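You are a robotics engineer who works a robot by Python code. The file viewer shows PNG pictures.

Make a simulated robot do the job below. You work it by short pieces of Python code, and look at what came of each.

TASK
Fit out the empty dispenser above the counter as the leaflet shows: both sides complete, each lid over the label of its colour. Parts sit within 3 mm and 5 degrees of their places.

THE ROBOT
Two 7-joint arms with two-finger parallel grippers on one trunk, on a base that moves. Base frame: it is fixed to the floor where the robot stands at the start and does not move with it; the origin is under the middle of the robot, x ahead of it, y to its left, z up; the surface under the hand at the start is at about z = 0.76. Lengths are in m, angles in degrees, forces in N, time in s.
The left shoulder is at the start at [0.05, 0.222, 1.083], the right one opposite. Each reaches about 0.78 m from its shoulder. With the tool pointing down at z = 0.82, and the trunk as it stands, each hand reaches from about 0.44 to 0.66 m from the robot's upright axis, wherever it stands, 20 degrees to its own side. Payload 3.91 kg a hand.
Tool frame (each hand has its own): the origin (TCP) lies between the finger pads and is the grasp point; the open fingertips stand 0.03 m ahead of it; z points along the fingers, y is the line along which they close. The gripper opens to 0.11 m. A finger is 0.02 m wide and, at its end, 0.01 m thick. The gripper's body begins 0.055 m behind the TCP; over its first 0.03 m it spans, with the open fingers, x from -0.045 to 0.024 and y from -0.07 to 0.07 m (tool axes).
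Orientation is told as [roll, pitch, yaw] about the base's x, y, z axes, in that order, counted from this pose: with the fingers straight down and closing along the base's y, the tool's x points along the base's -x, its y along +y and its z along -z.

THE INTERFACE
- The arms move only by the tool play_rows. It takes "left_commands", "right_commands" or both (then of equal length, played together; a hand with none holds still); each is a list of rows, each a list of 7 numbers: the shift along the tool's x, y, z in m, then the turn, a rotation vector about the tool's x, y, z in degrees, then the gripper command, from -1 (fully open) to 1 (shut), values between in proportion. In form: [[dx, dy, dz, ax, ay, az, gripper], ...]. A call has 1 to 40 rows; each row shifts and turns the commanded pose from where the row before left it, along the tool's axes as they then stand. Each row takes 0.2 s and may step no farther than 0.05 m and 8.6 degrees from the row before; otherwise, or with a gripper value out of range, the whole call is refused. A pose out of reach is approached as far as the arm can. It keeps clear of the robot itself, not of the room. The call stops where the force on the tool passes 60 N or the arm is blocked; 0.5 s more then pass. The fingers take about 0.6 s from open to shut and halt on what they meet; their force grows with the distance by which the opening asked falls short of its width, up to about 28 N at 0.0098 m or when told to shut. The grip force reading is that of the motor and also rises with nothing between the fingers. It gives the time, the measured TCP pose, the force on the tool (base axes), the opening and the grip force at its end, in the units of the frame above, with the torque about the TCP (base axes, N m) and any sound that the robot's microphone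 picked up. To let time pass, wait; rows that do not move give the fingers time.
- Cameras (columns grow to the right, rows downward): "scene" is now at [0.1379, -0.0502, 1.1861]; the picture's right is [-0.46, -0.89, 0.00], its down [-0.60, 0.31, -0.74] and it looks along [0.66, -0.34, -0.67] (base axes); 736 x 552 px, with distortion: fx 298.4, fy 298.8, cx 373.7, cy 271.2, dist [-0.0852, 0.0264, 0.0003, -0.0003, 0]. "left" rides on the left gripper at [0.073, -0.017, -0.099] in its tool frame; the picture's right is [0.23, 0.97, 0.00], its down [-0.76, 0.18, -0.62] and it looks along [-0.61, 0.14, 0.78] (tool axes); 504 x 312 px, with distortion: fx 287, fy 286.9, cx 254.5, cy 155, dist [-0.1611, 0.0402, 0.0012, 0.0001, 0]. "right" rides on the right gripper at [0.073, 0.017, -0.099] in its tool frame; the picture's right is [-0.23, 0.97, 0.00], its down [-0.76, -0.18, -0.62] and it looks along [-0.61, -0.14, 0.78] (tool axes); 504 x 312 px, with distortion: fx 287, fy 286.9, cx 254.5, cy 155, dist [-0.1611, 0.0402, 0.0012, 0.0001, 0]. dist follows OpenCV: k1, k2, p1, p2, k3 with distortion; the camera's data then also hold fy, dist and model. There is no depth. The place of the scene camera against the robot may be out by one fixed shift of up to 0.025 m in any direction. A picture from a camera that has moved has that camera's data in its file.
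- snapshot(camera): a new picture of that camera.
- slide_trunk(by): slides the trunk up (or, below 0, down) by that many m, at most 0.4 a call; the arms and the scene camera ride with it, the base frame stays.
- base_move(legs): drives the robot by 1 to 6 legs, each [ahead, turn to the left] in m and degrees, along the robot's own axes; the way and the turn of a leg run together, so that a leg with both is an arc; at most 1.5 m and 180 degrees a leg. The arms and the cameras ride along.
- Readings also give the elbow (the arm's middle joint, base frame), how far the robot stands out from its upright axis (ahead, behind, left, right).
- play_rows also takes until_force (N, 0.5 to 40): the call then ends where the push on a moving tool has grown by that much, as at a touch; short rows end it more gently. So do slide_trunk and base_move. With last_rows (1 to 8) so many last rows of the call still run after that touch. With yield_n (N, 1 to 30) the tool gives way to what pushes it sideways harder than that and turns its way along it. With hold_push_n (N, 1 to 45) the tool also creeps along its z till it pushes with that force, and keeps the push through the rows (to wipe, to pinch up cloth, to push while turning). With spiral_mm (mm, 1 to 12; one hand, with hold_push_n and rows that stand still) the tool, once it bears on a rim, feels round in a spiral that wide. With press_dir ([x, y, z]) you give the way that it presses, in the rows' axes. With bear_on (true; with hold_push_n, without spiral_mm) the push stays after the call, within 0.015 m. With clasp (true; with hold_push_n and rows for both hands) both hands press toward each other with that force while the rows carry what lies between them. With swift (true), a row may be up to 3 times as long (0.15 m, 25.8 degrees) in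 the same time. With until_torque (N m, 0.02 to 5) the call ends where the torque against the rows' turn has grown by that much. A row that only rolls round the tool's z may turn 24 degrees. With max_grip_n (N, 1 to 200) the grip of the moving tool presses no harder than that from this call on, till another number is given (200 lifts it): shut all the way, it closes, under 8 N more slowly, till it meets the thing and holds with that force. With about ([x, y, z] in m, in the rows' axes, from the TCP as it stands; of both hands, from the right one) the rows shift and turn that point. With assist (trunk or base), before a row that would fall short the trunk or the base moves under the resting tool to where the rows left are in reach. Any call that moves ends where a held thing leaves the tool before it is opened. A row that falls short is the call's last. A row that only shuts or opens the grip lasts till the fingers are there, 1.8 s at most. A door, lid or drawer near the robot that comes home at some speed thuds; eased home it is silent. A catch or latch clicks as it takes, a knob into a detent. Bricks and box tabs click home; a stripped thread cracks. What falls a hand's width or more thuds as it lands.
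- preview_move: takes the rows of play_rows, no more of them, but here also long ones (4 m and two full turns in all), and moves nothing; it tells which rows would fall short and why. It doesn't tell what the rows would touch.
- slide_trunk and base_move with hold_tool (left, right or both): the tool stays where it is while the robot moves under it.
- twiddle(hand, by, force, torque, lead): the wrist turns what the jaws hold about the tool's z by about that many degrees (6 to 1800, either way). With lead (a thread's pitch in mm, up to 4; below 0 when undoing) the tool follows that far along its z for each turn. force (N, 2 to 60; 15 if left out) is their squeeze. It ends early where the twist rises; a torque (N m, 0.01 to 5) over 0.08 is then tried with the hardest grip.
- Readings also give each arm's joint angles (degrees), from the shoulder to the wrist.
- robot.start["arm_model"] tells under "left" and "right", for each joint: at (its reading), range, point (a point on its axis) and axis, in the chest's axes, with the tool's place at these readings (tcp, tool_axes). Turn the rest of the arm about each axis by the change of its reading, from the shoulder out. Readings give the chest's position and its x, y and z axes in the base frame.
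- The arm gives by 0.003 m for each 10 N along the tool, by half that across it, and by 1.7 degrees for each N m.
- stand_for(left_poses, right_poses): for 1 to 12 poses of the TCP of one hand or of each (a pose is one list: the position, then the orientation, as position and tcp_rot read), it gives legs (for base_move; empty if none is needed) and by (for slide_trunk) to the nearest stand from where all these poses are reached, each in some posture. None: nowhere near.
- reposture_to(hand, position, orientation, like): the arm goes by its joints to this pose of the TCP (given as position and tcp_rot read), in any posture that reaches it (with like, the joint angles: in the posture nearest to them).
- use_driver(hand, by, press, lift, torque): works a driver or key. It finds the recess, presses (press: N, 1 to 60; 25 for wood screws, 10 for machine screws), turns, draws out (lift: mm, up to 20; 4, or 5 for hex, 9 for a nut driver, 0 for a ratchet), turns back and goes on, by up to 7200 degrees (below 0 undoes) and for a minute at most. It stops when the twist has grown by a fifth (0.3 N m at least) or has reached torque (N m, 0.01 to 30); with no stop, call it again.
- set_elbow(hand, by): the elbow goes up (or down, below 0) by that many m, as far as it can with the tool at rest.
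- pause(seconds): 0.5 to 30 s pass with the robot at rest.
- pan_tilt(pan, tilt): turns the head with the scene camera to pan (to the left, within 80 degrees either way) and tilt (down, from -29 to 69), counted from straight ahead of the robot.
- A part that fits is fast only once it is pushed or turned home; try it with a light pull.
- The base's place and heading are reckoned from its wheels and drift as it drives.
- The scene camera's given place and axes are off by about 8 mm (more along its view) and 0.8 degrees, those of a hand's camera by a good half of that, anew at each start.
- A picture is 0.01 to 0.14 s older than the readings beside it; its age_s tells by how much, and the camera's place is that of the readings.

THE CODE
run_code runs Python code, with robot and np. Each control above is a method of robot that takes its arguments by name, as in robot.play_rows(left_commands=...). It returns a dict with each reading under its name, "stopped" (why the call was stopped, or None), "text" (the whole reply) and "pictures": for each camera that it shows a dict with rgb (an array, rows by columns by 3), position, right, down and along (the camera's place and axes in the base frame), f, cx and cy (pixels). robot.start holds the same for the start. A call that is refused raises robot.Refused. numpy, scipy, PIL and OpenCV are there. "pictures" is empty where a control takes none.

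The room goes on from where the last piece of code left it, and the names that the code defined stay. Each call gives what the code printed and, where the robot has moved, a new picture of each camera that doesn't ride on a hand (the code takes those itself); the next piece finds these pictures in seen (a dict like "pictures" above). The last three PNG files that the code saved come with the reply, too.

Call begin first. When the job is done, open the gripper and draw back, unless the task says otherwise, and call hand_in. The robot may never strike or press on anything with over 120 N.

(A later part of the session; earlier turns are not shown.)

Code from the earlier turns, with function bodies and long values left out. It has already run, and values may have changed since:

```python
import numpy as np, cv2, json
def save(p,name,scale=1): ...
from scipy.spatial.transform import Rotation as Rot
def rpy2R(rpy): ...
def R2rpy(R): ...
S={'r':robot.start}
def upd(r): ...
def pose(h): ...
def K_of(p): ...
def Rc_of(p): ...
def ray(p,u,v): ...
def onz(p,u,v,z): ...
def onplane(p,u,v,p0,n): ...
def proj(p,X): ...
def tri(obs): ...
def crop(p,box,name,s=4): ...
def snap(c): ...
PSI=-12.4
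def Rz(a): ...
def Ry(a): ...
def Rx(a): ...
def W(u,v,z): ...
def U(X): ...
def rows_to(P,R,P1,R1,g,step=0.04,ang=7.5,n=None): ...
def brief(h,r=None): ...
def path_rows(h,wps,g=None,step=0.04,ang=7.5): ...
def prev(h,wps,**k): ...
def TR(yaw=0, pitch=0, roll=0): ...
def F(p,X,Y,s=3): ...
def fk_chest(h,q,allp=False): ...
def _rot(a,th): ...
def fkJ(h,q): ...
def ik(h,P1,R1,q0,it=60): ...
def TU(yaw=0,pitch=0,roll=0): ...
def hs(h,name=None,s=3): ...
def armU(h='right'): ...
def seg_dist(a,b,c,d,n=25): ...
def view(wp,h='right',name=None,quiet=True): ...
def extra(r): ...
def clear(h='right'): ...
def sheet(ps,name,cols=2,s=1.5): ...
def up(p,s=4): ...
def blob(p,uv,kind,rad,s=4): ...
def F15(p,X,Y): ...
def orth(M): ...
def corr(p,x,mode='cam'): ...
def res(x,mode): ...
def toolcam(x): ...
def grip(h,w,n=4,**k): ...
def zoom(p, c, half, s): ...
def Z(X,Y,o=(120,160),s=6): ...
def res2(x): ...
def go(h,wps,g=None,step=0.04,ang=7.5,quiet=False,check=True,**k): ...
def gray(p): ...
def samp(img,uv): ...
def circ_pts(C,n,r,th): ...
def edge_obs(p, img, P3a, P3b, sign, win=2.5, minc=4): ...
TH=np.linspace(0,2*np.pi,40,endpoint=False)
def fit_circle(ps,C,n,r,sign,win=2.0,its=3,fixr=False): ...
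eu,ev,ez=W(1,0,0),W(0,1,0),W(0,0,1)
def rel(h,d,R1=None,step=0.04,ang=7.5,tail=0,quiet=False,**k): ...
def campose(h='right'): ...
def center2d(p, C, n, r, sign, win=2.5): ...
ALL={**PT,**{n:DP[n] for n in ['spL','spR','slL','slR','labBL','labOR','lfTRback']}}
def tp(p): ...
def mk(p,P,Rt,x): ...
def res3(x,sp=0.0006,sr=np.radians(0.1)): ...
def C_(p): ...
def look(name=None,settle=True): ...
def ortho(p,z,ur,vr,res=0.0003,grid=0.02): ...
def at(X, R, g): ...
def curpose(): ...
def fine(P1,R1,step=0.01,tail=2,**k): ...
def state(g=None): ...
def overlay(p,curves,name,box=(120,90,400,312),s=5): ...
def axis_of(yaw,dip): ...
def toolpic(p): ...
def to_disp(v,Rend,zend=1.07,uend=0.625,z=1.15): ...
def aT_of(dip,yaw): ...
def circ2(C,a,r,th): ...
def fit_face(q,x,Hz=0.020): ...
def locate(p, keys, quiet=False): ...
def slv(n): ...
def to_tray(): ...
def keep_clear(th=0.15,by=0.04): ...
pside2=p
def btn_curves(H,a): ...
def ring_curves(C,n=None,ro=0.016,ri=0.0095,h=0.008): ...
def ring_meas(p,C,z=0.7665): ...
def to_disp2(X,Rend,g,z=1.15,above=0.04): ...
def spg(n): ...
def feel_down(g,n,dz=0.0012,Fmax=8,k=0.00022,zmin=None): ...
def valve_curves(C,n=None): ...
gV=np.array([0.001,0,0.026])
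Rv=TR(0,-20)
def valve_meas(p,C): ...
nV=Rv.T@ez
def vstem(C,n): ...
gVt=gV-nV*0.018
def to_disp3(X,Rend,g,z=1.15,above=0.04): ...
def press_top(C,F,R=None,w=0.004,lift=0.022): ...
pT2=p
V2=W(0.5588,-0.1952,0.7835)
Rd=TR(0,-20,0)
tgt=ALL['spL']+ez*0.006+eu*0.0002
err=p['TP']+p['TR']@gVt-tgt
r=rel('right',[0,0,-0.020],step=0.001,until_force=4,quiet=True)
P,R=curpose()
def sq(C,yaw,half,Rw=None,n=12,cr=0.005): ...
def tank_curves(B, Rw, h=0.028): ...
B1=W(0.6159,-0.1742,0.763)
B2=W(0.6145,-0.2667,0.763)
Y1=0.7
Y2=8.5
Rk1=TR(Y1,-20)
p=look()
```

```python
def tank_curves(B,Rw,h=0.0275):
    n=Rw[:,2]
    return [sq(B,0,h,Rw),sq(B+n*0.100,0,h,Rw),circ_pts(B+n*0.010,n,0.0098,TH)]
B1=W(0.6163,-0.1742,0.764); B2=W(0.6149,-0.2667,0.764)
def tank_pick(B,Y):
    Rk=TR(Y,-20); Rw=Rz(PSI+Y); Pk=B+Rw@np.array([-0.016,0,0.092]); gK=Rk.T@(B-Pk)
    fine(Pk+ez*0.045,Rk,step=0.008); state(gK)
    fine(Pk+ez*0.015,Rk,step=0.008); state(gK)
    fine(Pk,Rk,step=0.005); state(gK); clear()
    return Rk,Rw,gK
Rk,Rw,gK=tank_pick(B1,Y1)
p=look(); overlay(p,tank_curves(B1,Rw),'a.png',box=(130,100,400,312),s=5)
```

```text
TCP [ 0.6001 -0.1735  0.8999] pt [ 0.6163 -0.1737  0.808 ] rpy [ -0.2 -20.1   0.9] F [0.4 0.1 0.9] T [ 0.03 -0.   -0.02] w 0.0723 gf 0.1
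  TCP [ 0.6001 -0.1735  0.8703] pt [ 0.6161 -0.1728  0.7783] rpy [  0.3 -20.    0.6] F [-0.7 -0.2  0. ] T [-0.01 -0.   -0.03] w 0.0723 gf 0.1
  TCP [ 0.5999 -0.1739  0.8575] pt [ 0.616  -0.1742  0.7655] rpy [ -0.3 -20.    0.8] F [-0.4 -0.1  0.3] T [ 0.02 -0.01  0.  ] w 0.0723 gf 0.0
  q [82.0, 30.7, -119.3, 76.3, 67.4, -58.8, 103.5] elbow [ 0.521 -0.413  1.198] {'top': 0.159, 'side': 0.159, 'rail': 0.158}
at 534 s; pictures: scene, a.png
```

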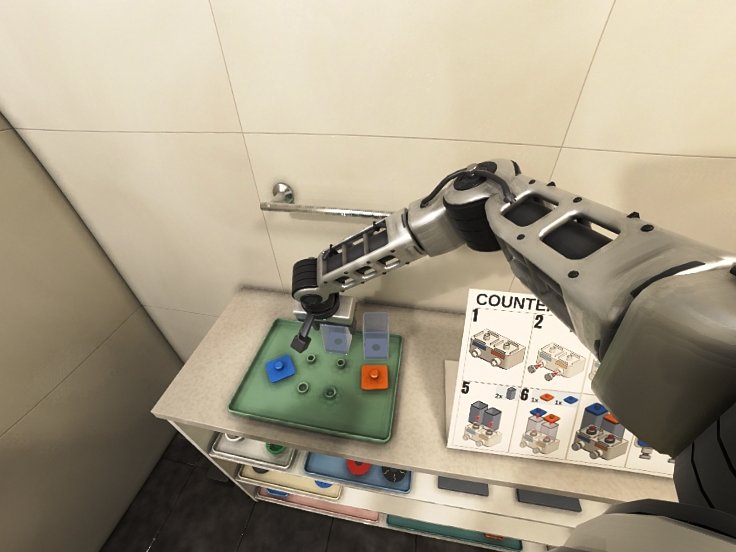

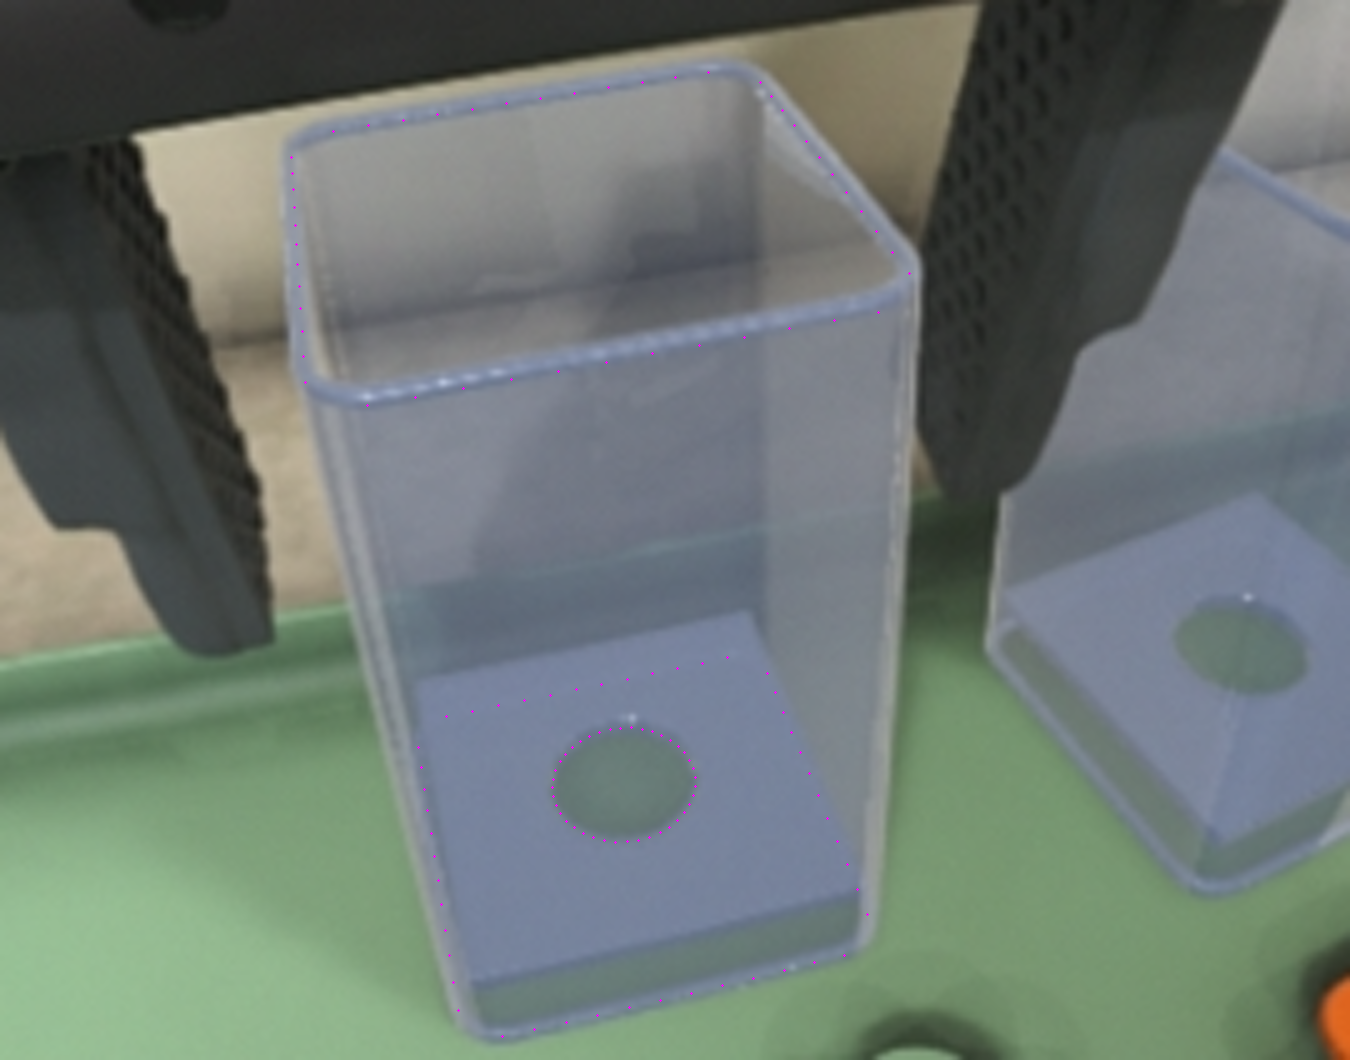

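```python
grip('right',0.062,n=3)
grip('right',0.0,n=1,max_grip_n=25); upd(robot.pause(seconds=0.5)); state(gK)
pg=look()
RwT=pg['TR'].T@Rw; gK1=pg['TR'].T@(B1-pg['TP']); print(gK,gK1,Rot.from_matrix(Rk.T@pg['TR']).as_rotvec(degrees=True))
rel('right',[0,0,0.012],step=0.003,quiet=True); rel('right',W(-0.02,0,0.05),step=0.012,quiet=True); state(gK)
p=look()
RwT=Rk.T@Rw
overlay(toolpic(p),tank_curves(gK1,RwT),'a.png',box=(130,100,400,312),s=5)
overlay(toolpic(pg),tank_curves(gK1,RwT),'b.png',box=(130,100,400,312),s=5)
```

```text
TCP [ 0.6005 -0.1742  0.857 ] pt [ 0.6166 -0.1745  0.765 ] rpy [ -0.3 -20.    0.5] F [-0.3 -0.3 -1. ] T [-0.02  0.02 -0.02] w 0.0558 gf 24.6
[ 0.0164 -0.      0.0919] [0.0171 0.0003 0.0928] [ 0.3462 -0.005   0.1766]
  TCP [ 0.5801 -0.1739  0.9194] pt [ 0.5961 -0.1743  0.8274] rpy [ -0.3 -20.    0.5] F [-0.3  0.  -0.5] T [0.03 0.03 0.  ] w 0.0558 gf 24.5
at 540 s; pictures: scene, a.png, b.png
```

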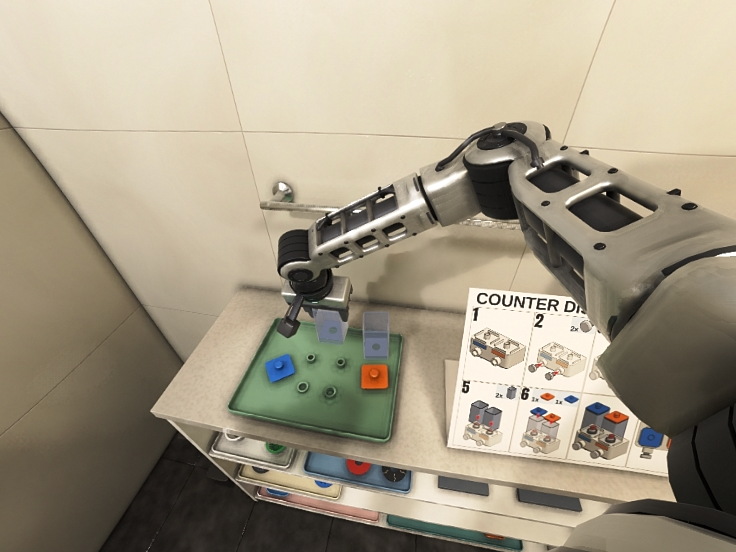

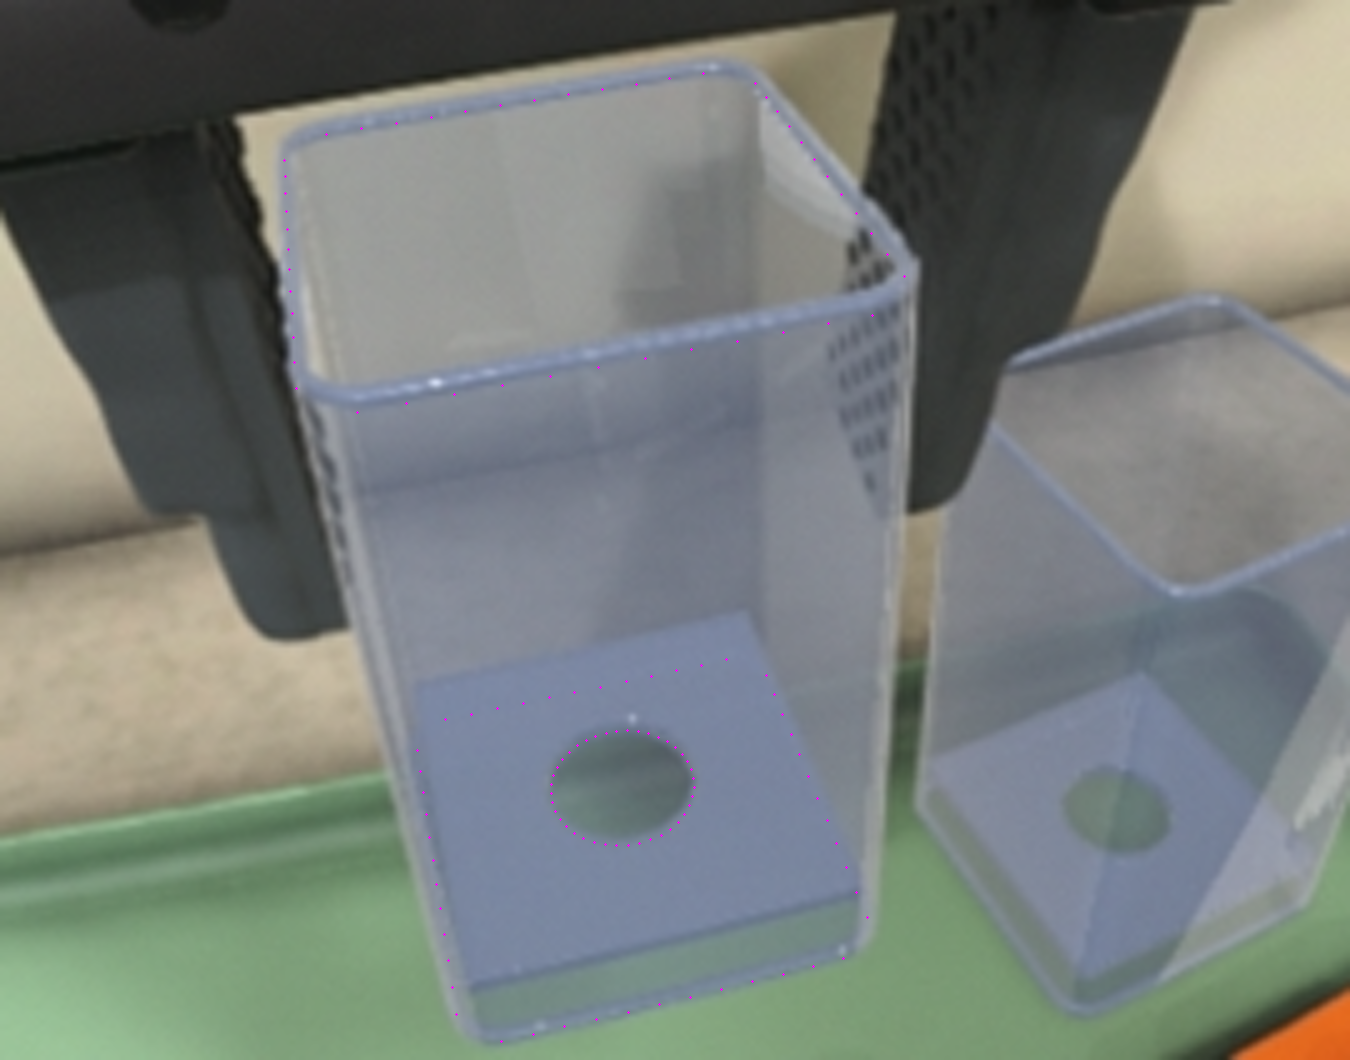

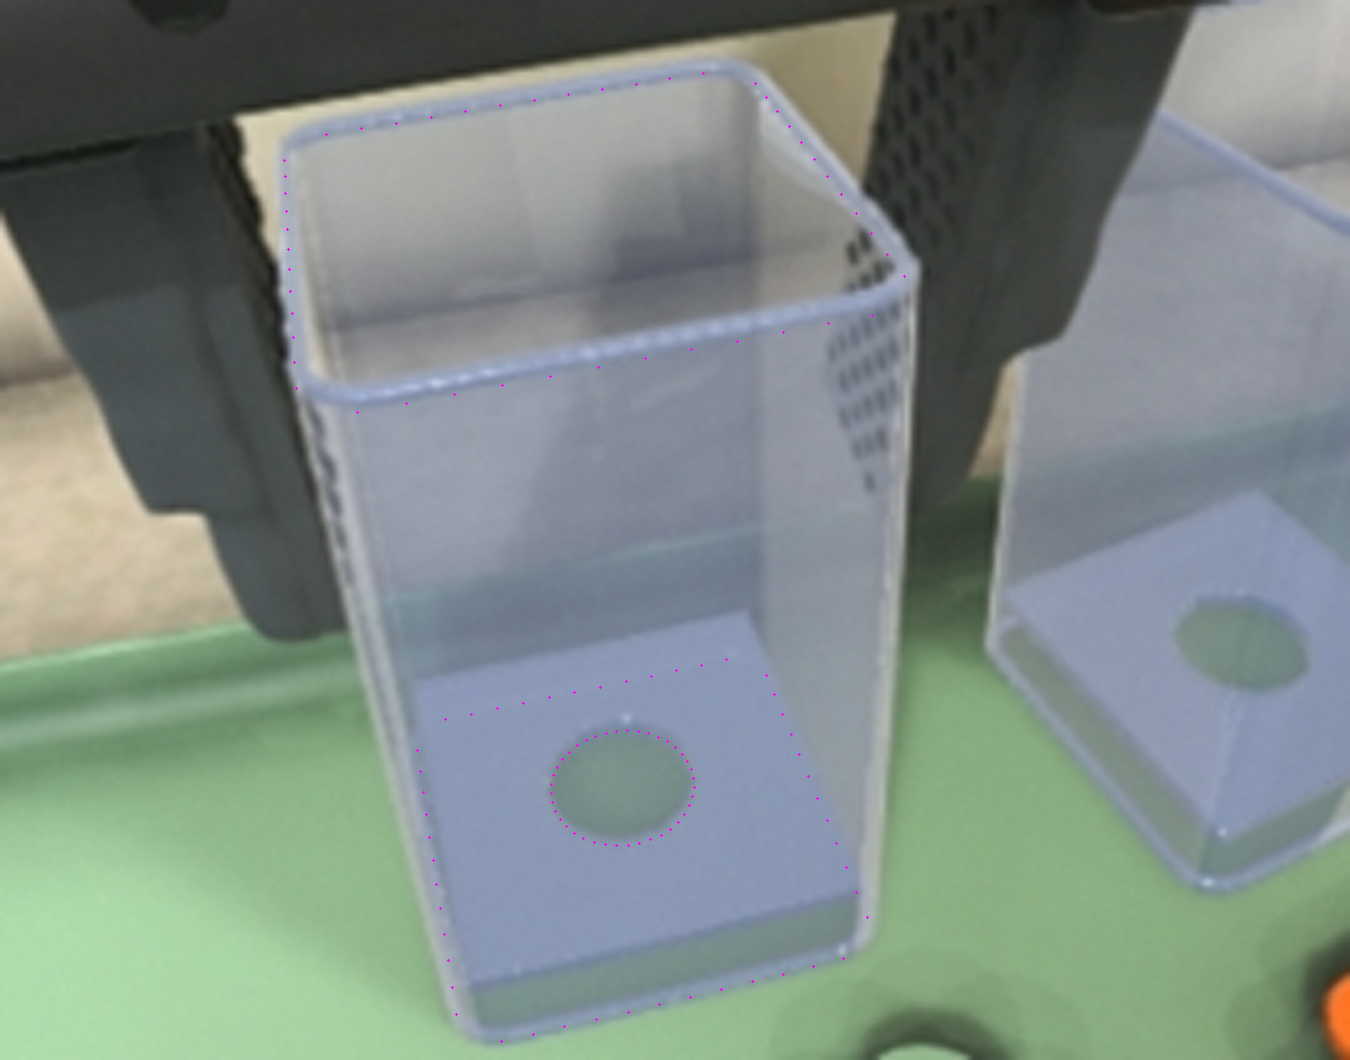

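```python
gK1=np.array([0.0164,0.0003,0.0926])
def tank_carry(X,Rend,g):
    P,R=pose('right'); u=U(P)
    go('right',[(W(0.57,u[1],1.02),R),(W(0.58,-0.24,1.15),Rend),(W(0.61,-0.33,1.20),Rend)],quiet=True); clear()
    Pe=at(X,Rend,g); u=U(Pe)
    go('right',[(W(0.63,-0.52,1.205),Rend),(W(0.64,min(u[1],-0.72),1.205),Rend),(W(0.68,u[1],1.19),Rend),(Pe,Rend)],quiet=True); clear()
Rd=TR(-0.2,-20,-0.1)
SR=W(0.7200,-0.7880,0.980); SL=W(0.7203,-0.7115,0.980)
tank_carry(SR+ez*0.05,Rd,gK1); state(gK1)
p=look()
def seat_curves(): 
    return valve_curves(SR+ez*0.020)[:1]+valve_curves(SL+ez*0.020)[:1]+[sq(SR,-0.2,0.029,cr=0.009),sq(SL,-0.2,0.029,cr=0.009)]
overlay(p,seat_curves(),'a.png',box=(100,100,400,312),s=5)
```

```text
q [127.7, 67.0, -108.8, 108.9, 88.5, -98.5, 82.0] elbow [ 0.504 -0.61   1.319] {'top': 0.303, 'side': 0.331, 'rail': 0.311}
  q [95.0, 114.7, -79.4, 72.6, 82.8, -83.7, 1.6] elbow [ 0.357 -0.772  1.235] {'top': 0.255, 'side': 0.402, 'rail': 0.289}
  TCP [ 0.7033 -0.7857  1.1237] pt [ 0.7197 -0.7857  1.0311] rpy [ -0.1 -20.1  -0.4] F [-0.   0.1  0. ] T [-0.04 -0.01 -0.02] w 0.0558 gf 24.7
at 546 s; pictures: scene, a.png
```

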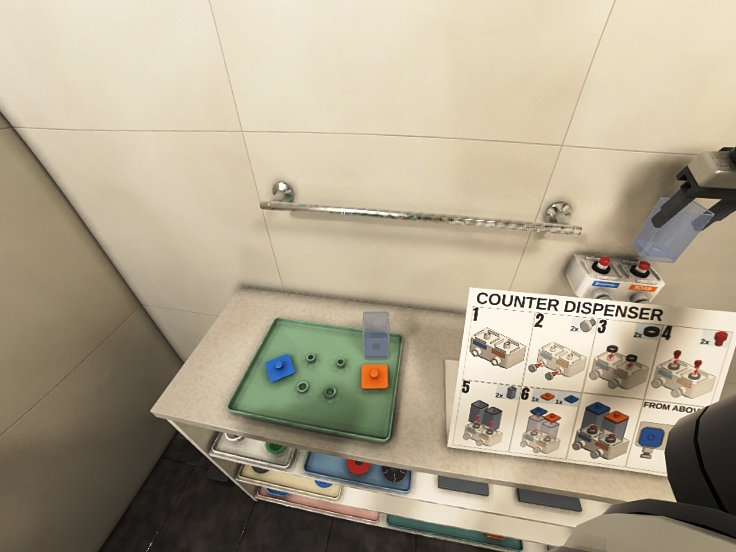

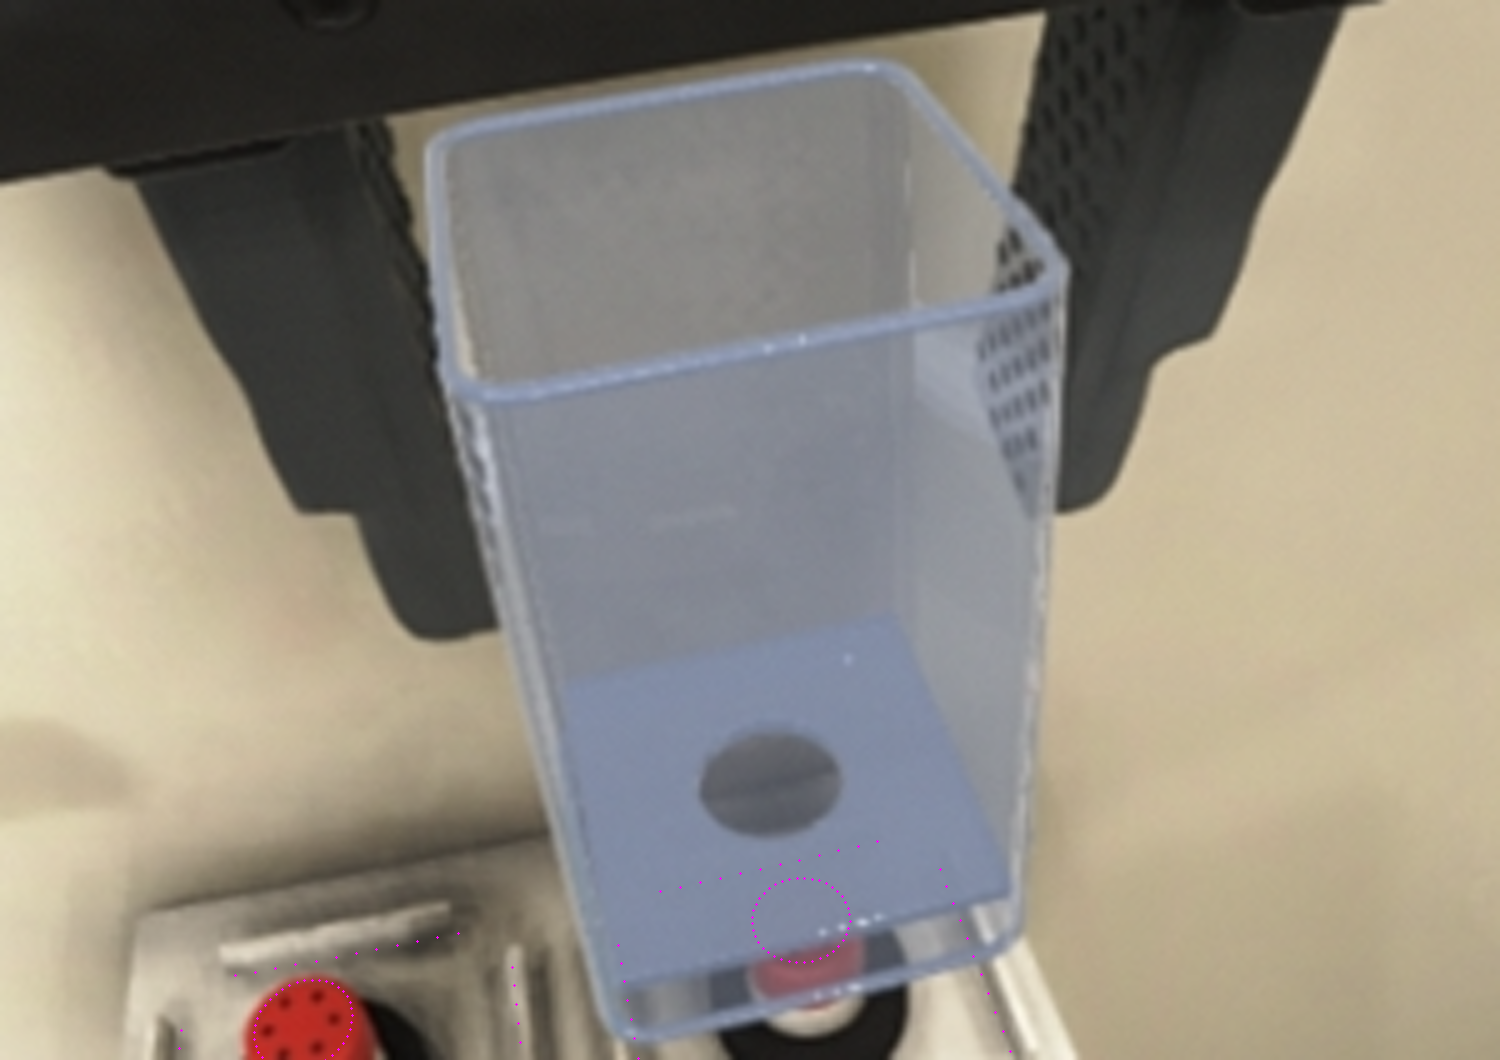

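```python
tgt=SR+ez*0.022
fine(at(tgt+ez*0.01,Rd,gK1),Rd,step=0.005,tail=1)
fine(at(tgt,Rd,gK1),Rd,step=0.003,tail=0,until_force=3)
p=look(); state(gK1); print('err',U(p['TP']+p['TR']@gK1-tgt)*1000)
Bt=p['TP']+p['TR']@gK1
overlay(p,seat_curves()+[circ_pts(Bt+ez*0.010,ez,0.0098,TH)],'a.png',box=(100,200,330,312),s=6)
```

```text
TCP [ 0.7026 -0.7873  1.0938] pt [ 0.7191 -0.7878  1.0012] rpy [ -0.4 -20.1  -0.3] F [ 0.3  0.6 -1.2] T [ 0.02  0.01 -0.01] w 0.0558 gf 24.9
err [-0.927   0.2305 -0.8337]
at 549 s; pictures: scene, a.png
```

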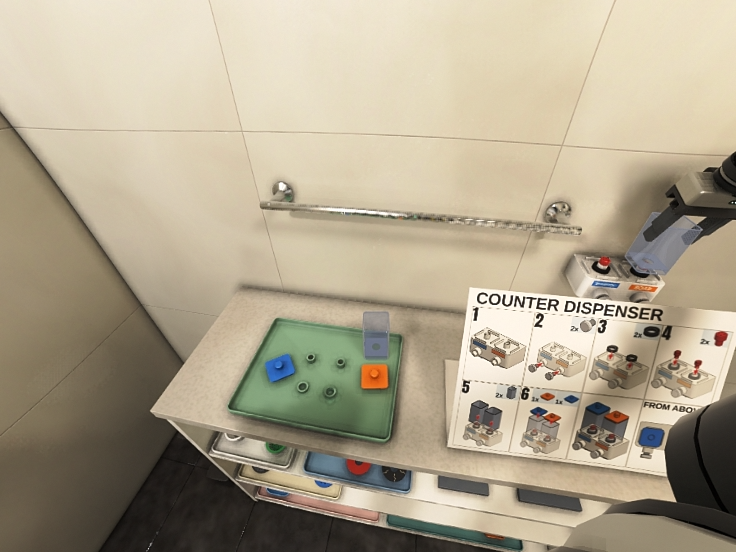

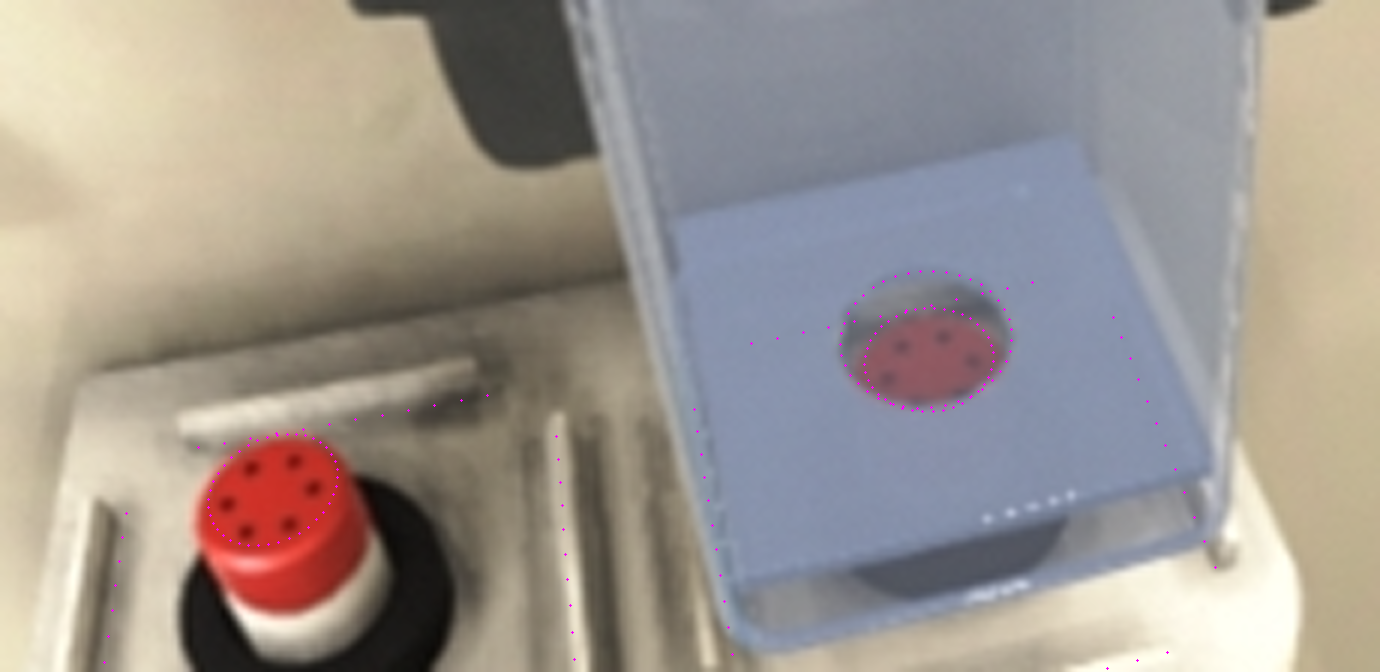

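```python
r=rel('right',W(0.0003,0,-0.026),step=0.001,until_force=4,quiet=True); upd(robot.pause(seconds=0.5)); state(gK1)
p=look(); Bt=p['TP']+p['TR']@gK1
overlay(p,seat_curves()+[circ_pts(Bt+ez*0.010,ez,0.0098,TH)],'a.png',box=(100,200,330,312),s=6)
```

```text
['heard: snap', "stopped in row 25 (right hand): the force on the tool changed by as much as was asked; the commanded pose now lies on the row's line, as far along as the tool got"]
  TCP [ 0.7042 -0.7878  1.073 ] pt [ 0.7207 -0.7882  0.9804] rpy [ -0.3 -20.2  -0.3] F [ 2.5 -1.7  1.3] T [ 0.05 -0.01 -0.02] w 0.0558 gf 24.7
at 556 s; pictures: scene, a.png
```

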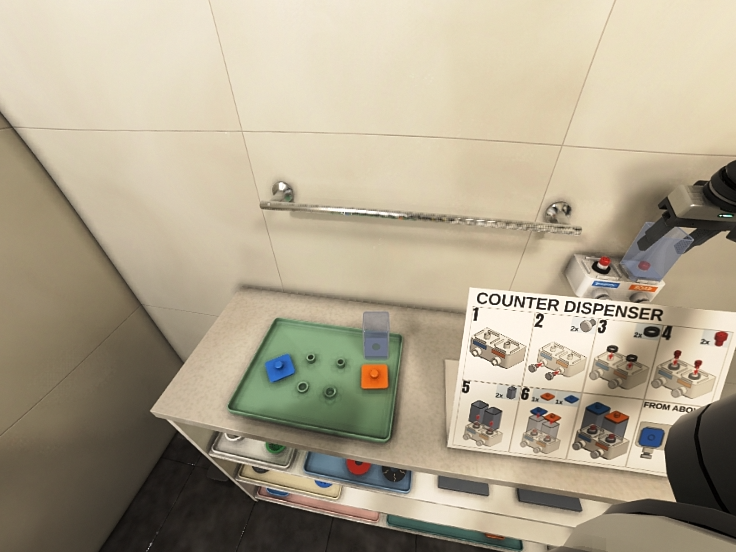

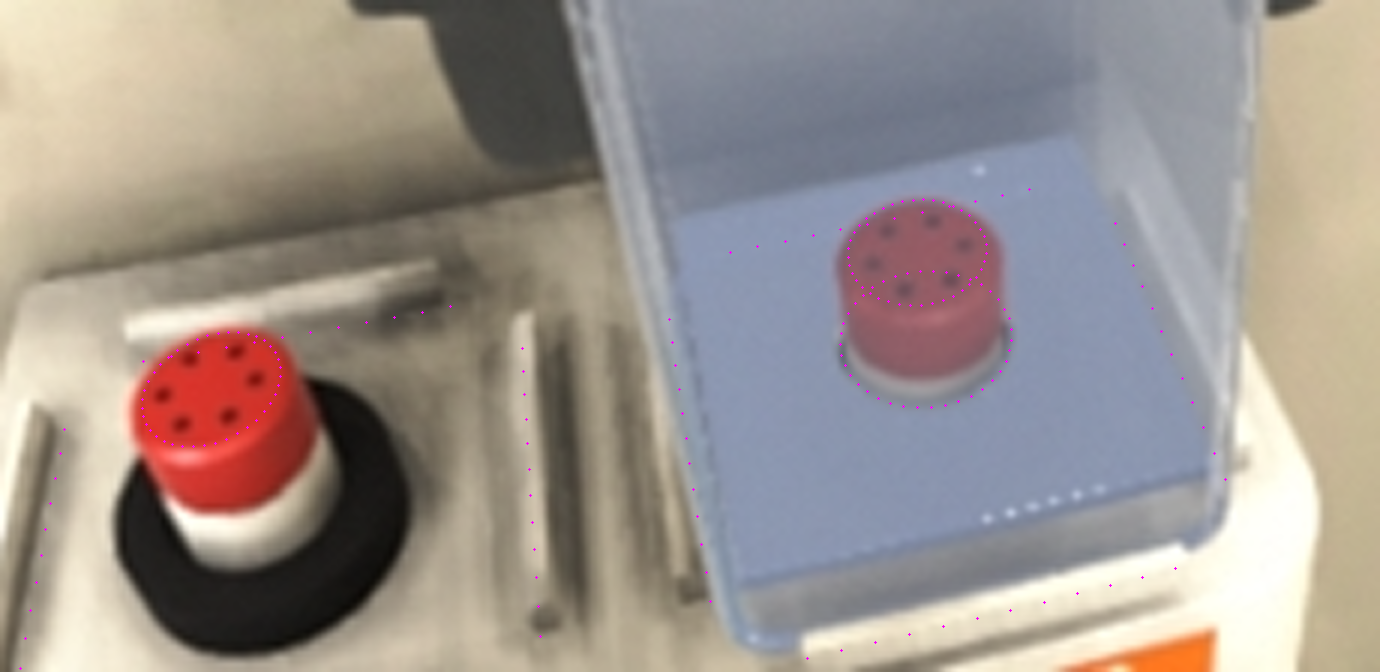

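```python
def push_pull(g,push=0.003,pullF=3.0):
    rel('right',[0,0,-push],step=0.0015,tail=3,quiet=True); state(g)
    rel('right',[0,0,push],step=0.0015,tail=3,quiet=True); state(g)
    tot=0
    for i in range(4):
        r=rel('right',[0,0,0.001],tail=3,quiet=True); state(g); tot+=0.001
        if r['right_wrist_force'][2]<-pullF: break
    rel('right',[0,0,-min(tot,0.0012) if r['right_wrist_force'][2]<-pullF else -tot],tail=2,quiet=True); state(g)
push_pull(gK1)
grip('right',0.063,n=4); state(gK1)
rel('right',W(-0.004,0,0.05),step=0.008,quiet=True)
go('right',[(W(0.66,-0.77,1.16),TR(0,-20))],quiet=True)
p=look('a.png')
go('right',[(W(0.62,-0.72,1.17),TR(0,-15))],quiet=True); to_tray()
grip('right',0.072)
Rk2=TR(Y2,-20)
go('right',[(W(0.56,-0.265,1.0),Rk2)]); keep_clear(0.25)
go('right',[(W(0.585,-0.268,0.93),Rk2)]); keep_clear(0.17)
p=look(); overlay(p,tank_curves(B2,Rz(PSI+Y2)),'b.png',box=(130,100,400,312),s=5)
```

```text
TCP [ 0.7042 -0.7878  1.0729] pt [ 0.7208 -0.7881  0.9804] rpy [ -0.4 -20.2  -0.3] F [ 2.9 -1.2  4.4] T [0.09 0.05 0.04] w 0.0558 gf 24.5
  TCP [ 0.7042 -0.7878  1.073 ] pt [ 0.7208 -0.7881  0.9804] rpy [ -0.4 -20.2  -0.3] F [ 2.2 -0.8  0.2] T [ 0.08 -0.03 -0.02] w 0.0558 gf 24.9
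  TCP [ 0.7042 -0.7878  1.0729] pt [ 0.7208 -0.7882  0.9804] rpy [ -0.4 -20.2  -0.3] F [-0.9  0.3 -2.6] T [ 0.09 -0.06  0.02] w 0.0558 gf 24.8
  TCP [ 0.7043 -0.7878  1.073 ] pt [ 0.7208 -0.7882  0.9804] rpy [ -0.3 -20.2  -0.3] F [-1.6  1.2 -6.4] T [ 0.05 -0.06  0.  ] w 0.0558 gf 25.0
  TCP [ 0.7042 -0.7878  1.0729] pt [ 0.7208 -0.7881  0.9804] rpy [ -0.4 -20.2  -0.3] F [-0.1 -0.3 -2.6] T [ 0.05 -0.01  0.  ] w 0.0558 gf 24.3
  TCP [ 0.7045 -0.7878  1.0762] pt [ 0.7212 -0.7882  0.9836] rpy [ -0.4 -20.3  -0.3] F [-0.6  0.8 -0.7] T [ 0.01 -0.02  0.02] w 0.0625 gf 0.1
right t 569.0 U [ 0.5593 -0.2794  1.1225] rpy [0.2, -10.0, -12.6] F [-0.5, 0.2, 0.4] T [0.02, -0.01, 0.01] w 0.0625 gf 0.0 stop None
  q [81.2, 58.9, -66.1, 110.4, 81.0, -107.4, 92.1] elbow [ 0.53  -0.556  1.225] {'top': 0.206, 'side': 0.235, 'rail': 0.223}
  q [107.0, 60.8, -97.3, 110.3, 90.4, -94.5, 92.9] elbow [ 0.524 -0.567  1.284] {'top': 0.265, 'side': 0.276, 'rail': 0.271}
right t 572.7 U [ 0.5582 -0.2639  0.9971] rpy [-0.3, -19.9, -3.9] F [-0.3, 0.4, 0.6] T [-0.05, 0.04, -0.01] w 0.0717 gf 0.1 stop None
  q [94.4, 58.2, -107.5, 115.5, 65.9, -78.7, 97.5] elbow [ 0.532 -0.55   1.244] {'top': 0.195, 'side': 0.195, 'rail': 0.222}
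  q [108.8, 54.2, -125.6, 115.5, 70.3, -69.9, 101.2] elbow [ 0.53  -0.537  1.287] {'top': 0.211, 'side': 0.211, 'rail': 0.222}
right t 574.6 U [ 0.5843 -0.2678  0.9307] rpy [-0.2, -19.9, -3.8] F [0.2, 0.5, 0.1] T [0.07, -0.04, 0.0] w 0.0717 gf 0.1 stop None
  q [96.7, 53.2, -124.7, 106.5, 62.8, -62.5, 99.8] elbow [ 0.535 -0.528  1.25 ] {'top': 0.155, 'side': 0.155, 'rail': 0.173}
  q [108.2, 46.2, -141.6, 106.5, 67.4, -52.7, 105.3] elbow [ 0.533 -0.5    1.293] {'top': 0.167, 'side': 0.167, 'rail': 0.172}
at 576 s; pictures: scene, a.png, b.png
```

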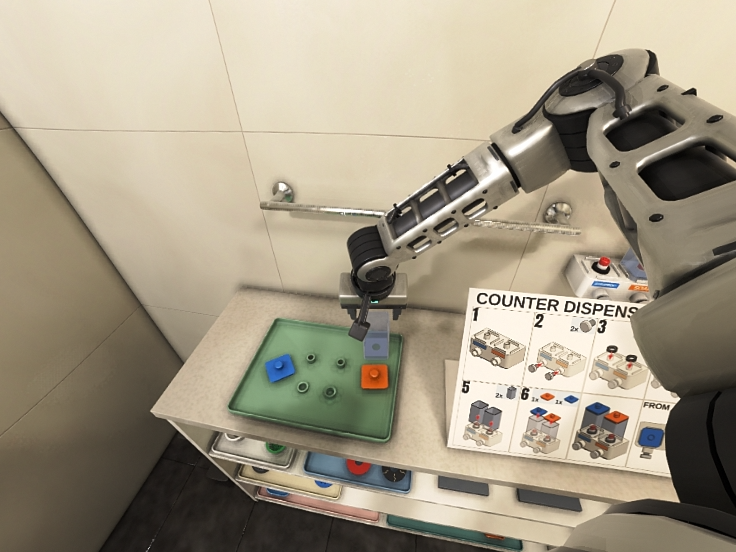

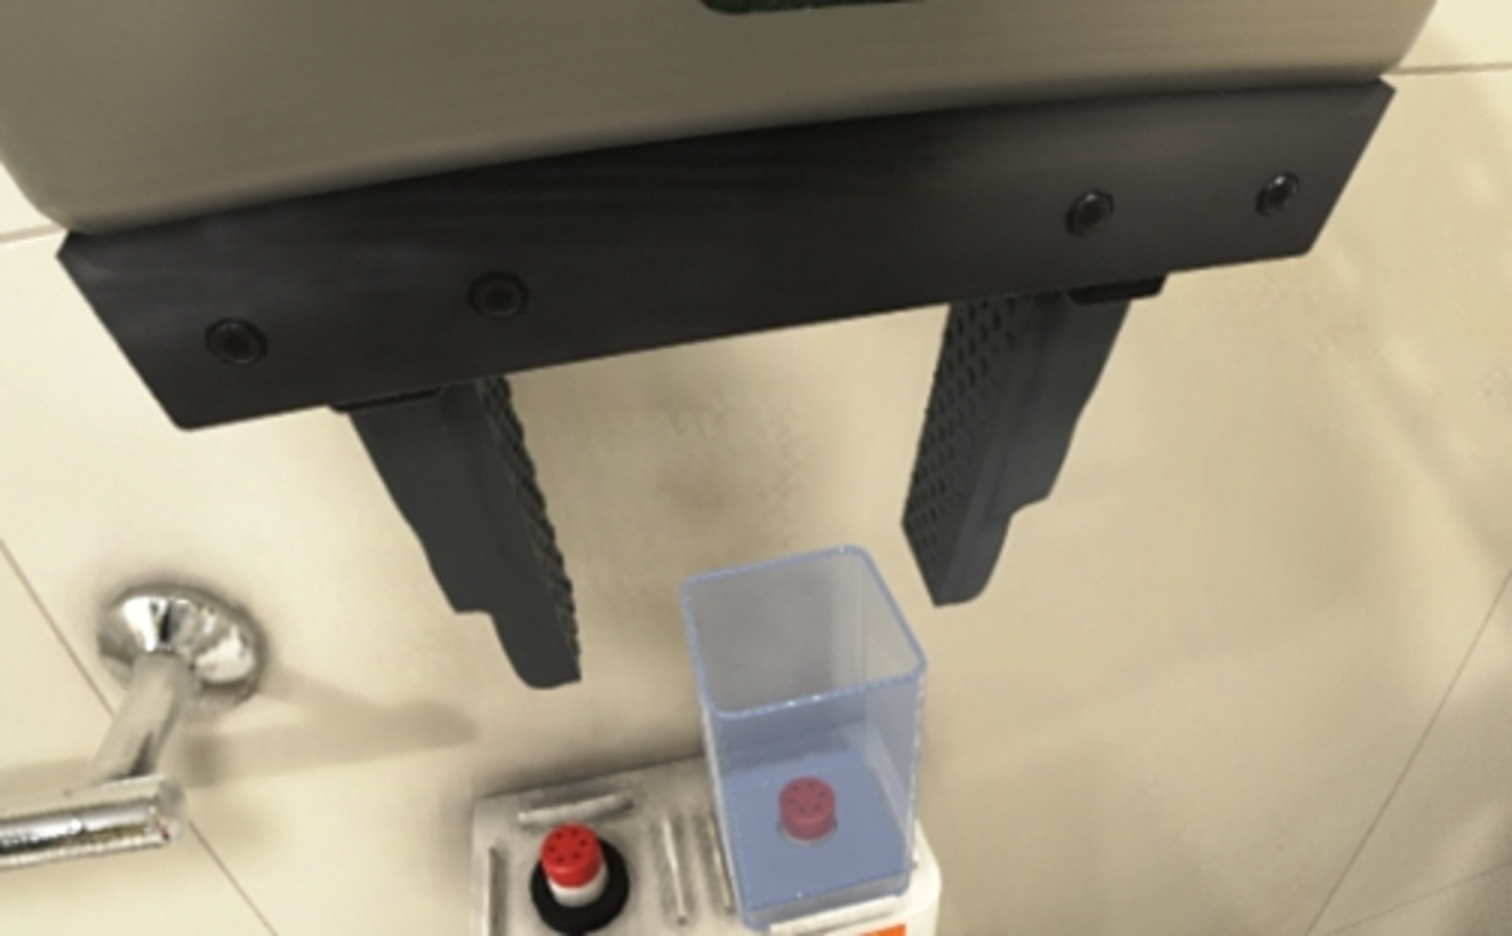

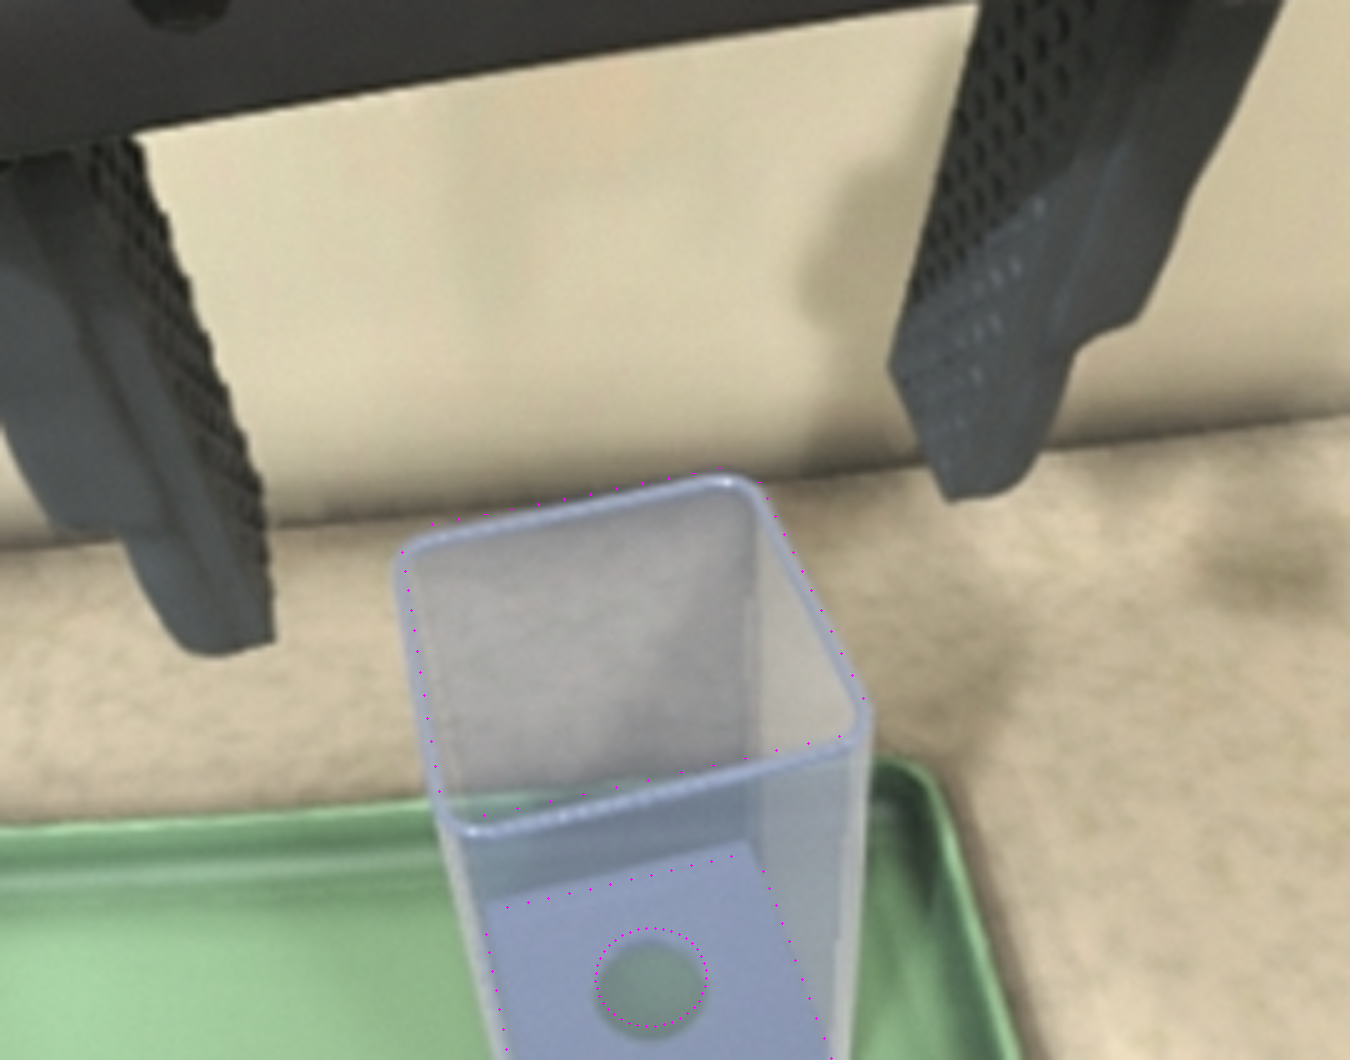

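```python
Rk,Rw,gK=tank_pick(B2,Y2)
p=look(); overlay(p,tank_curves(B2,Rw),'a.png',box=(130,100,400,312),s=5)
```

```text
TCP [ 0.6004 -0.269   0.9007] pt [ 0.616  -0.2669  0.8086] rpy [ -0.1 -19.9   8.5] F [ 0.1  0.7 -0.1] T [-0.02 -0.04 -0.02] w 0.0717 gf 0.0
  TCP [ 0.5995 -0.269   0.8727] pt [ 0.6159 -0.2662  0.7808] rpy [  0.2 -20.3   8.4] F [-0.4 -0.3  0.4] T [-0.01 -0.05  0.01] w 0.0717 gf 0.1
  TCP [ 0.5977 -0.2698  0.8545] pt [ 0.6131 -0.267   0.7625] rpy [  0.3 -19.8   8.3] F [-0.6  1.1 -0.2] T [-0.02 -0.01  0.  ] w 0.0717 gf 0.0
  q [83.7, 49.9, -122.0, 96.2, 56.1, -55.0, 100.7] elbow [ 0.535 -0.511  1.204] {'top': 0.103, 'side': 0.103, 'rail': 0.155}
at 581 s; pictures: scene, a.png
```

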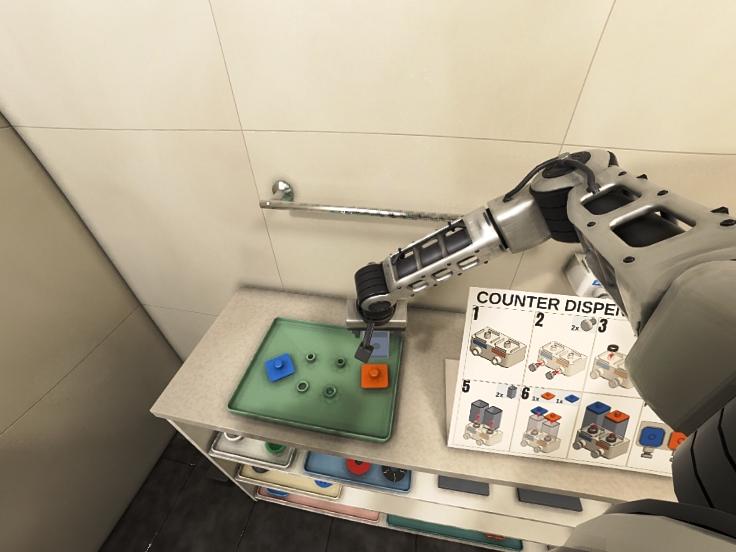

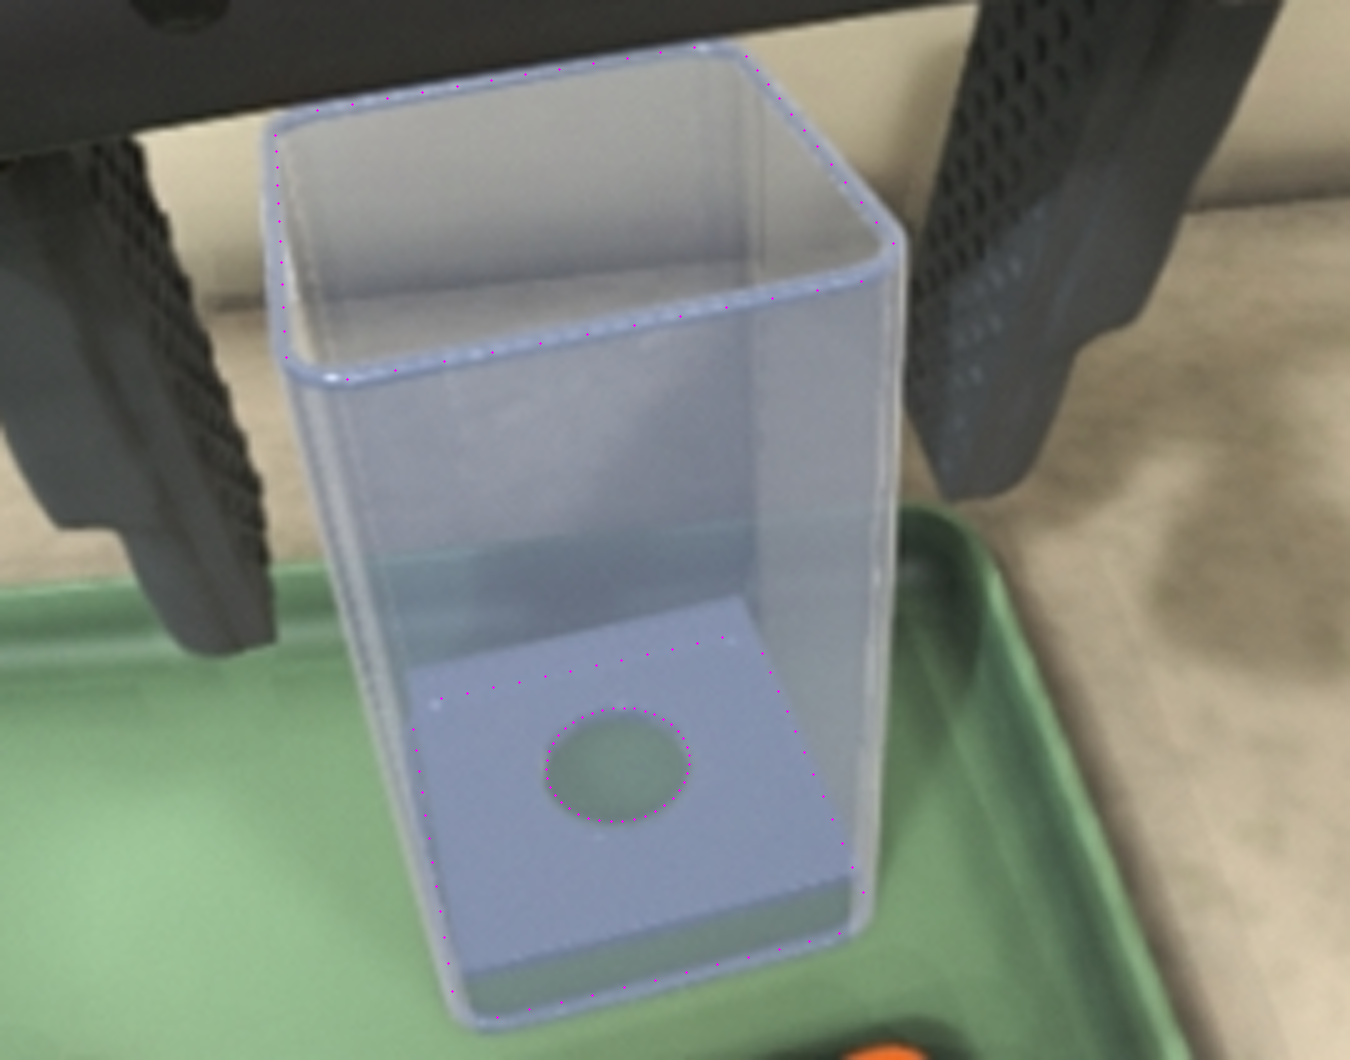

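```python
rel('right',W(0.001,0.0007,0.002),tail=2,quiet=True)
grip('right',0.062,n=3)
grip('right',0.0,n=1,max_grip_n=25); upd(robot.pause(seconds=0.5)); state(gK)
pg=look(); gK2=pg['TR'].T@(B2-pg['TP']); print(gK2,Rot.from_matrix(Rk.T@pg['TR']).as_rotvec(degrees=True))
assert 0.054<S['r']['right_grip_width']<0.058
rel('right',[0,0,0.012],step=0.003,quiet=True); rel('right',W(-0.02,0.005,0.06),step=0.012,quiet=True); state(gK); clear()
p=look()
overlay(toolpic(p),tank_curves(gK1,RwT),'a.png',box=(130,100,400,312),s=5)
```

```text
TCP [ 0.5989 -0.268   0.8567] pt [ 0.6144 -0.266   0.7646] rpy [ -0.2 -19.8   8.6] F [0.1 0.6 0.7] T [0.01 0.02 0.  ] w 0.0552 gf 25.9
[ 0.0163 -0.0007  0.0926] [ 0.1745  0.1964 -0.1077]
  TCP [ 0.5798 -0.2635  0.9298] pt [ 0.5954 -0.2616  0.8377] rpy [ -0.3 -19.8   8.6] F [-0.2 -0.  -0.5] T [-0.03  0.   -0.01] w 0.0552 gf 24.9
  q [92.3, 54.1, -118.6, 107.2, 61.3, -66.1, 99.3] elbow [ 0.535 -0.53   1.235] {'top': 0.152, 'side': 0.152, 'rail': 0.178}
at 588 s; pictures: scene, a.png
```

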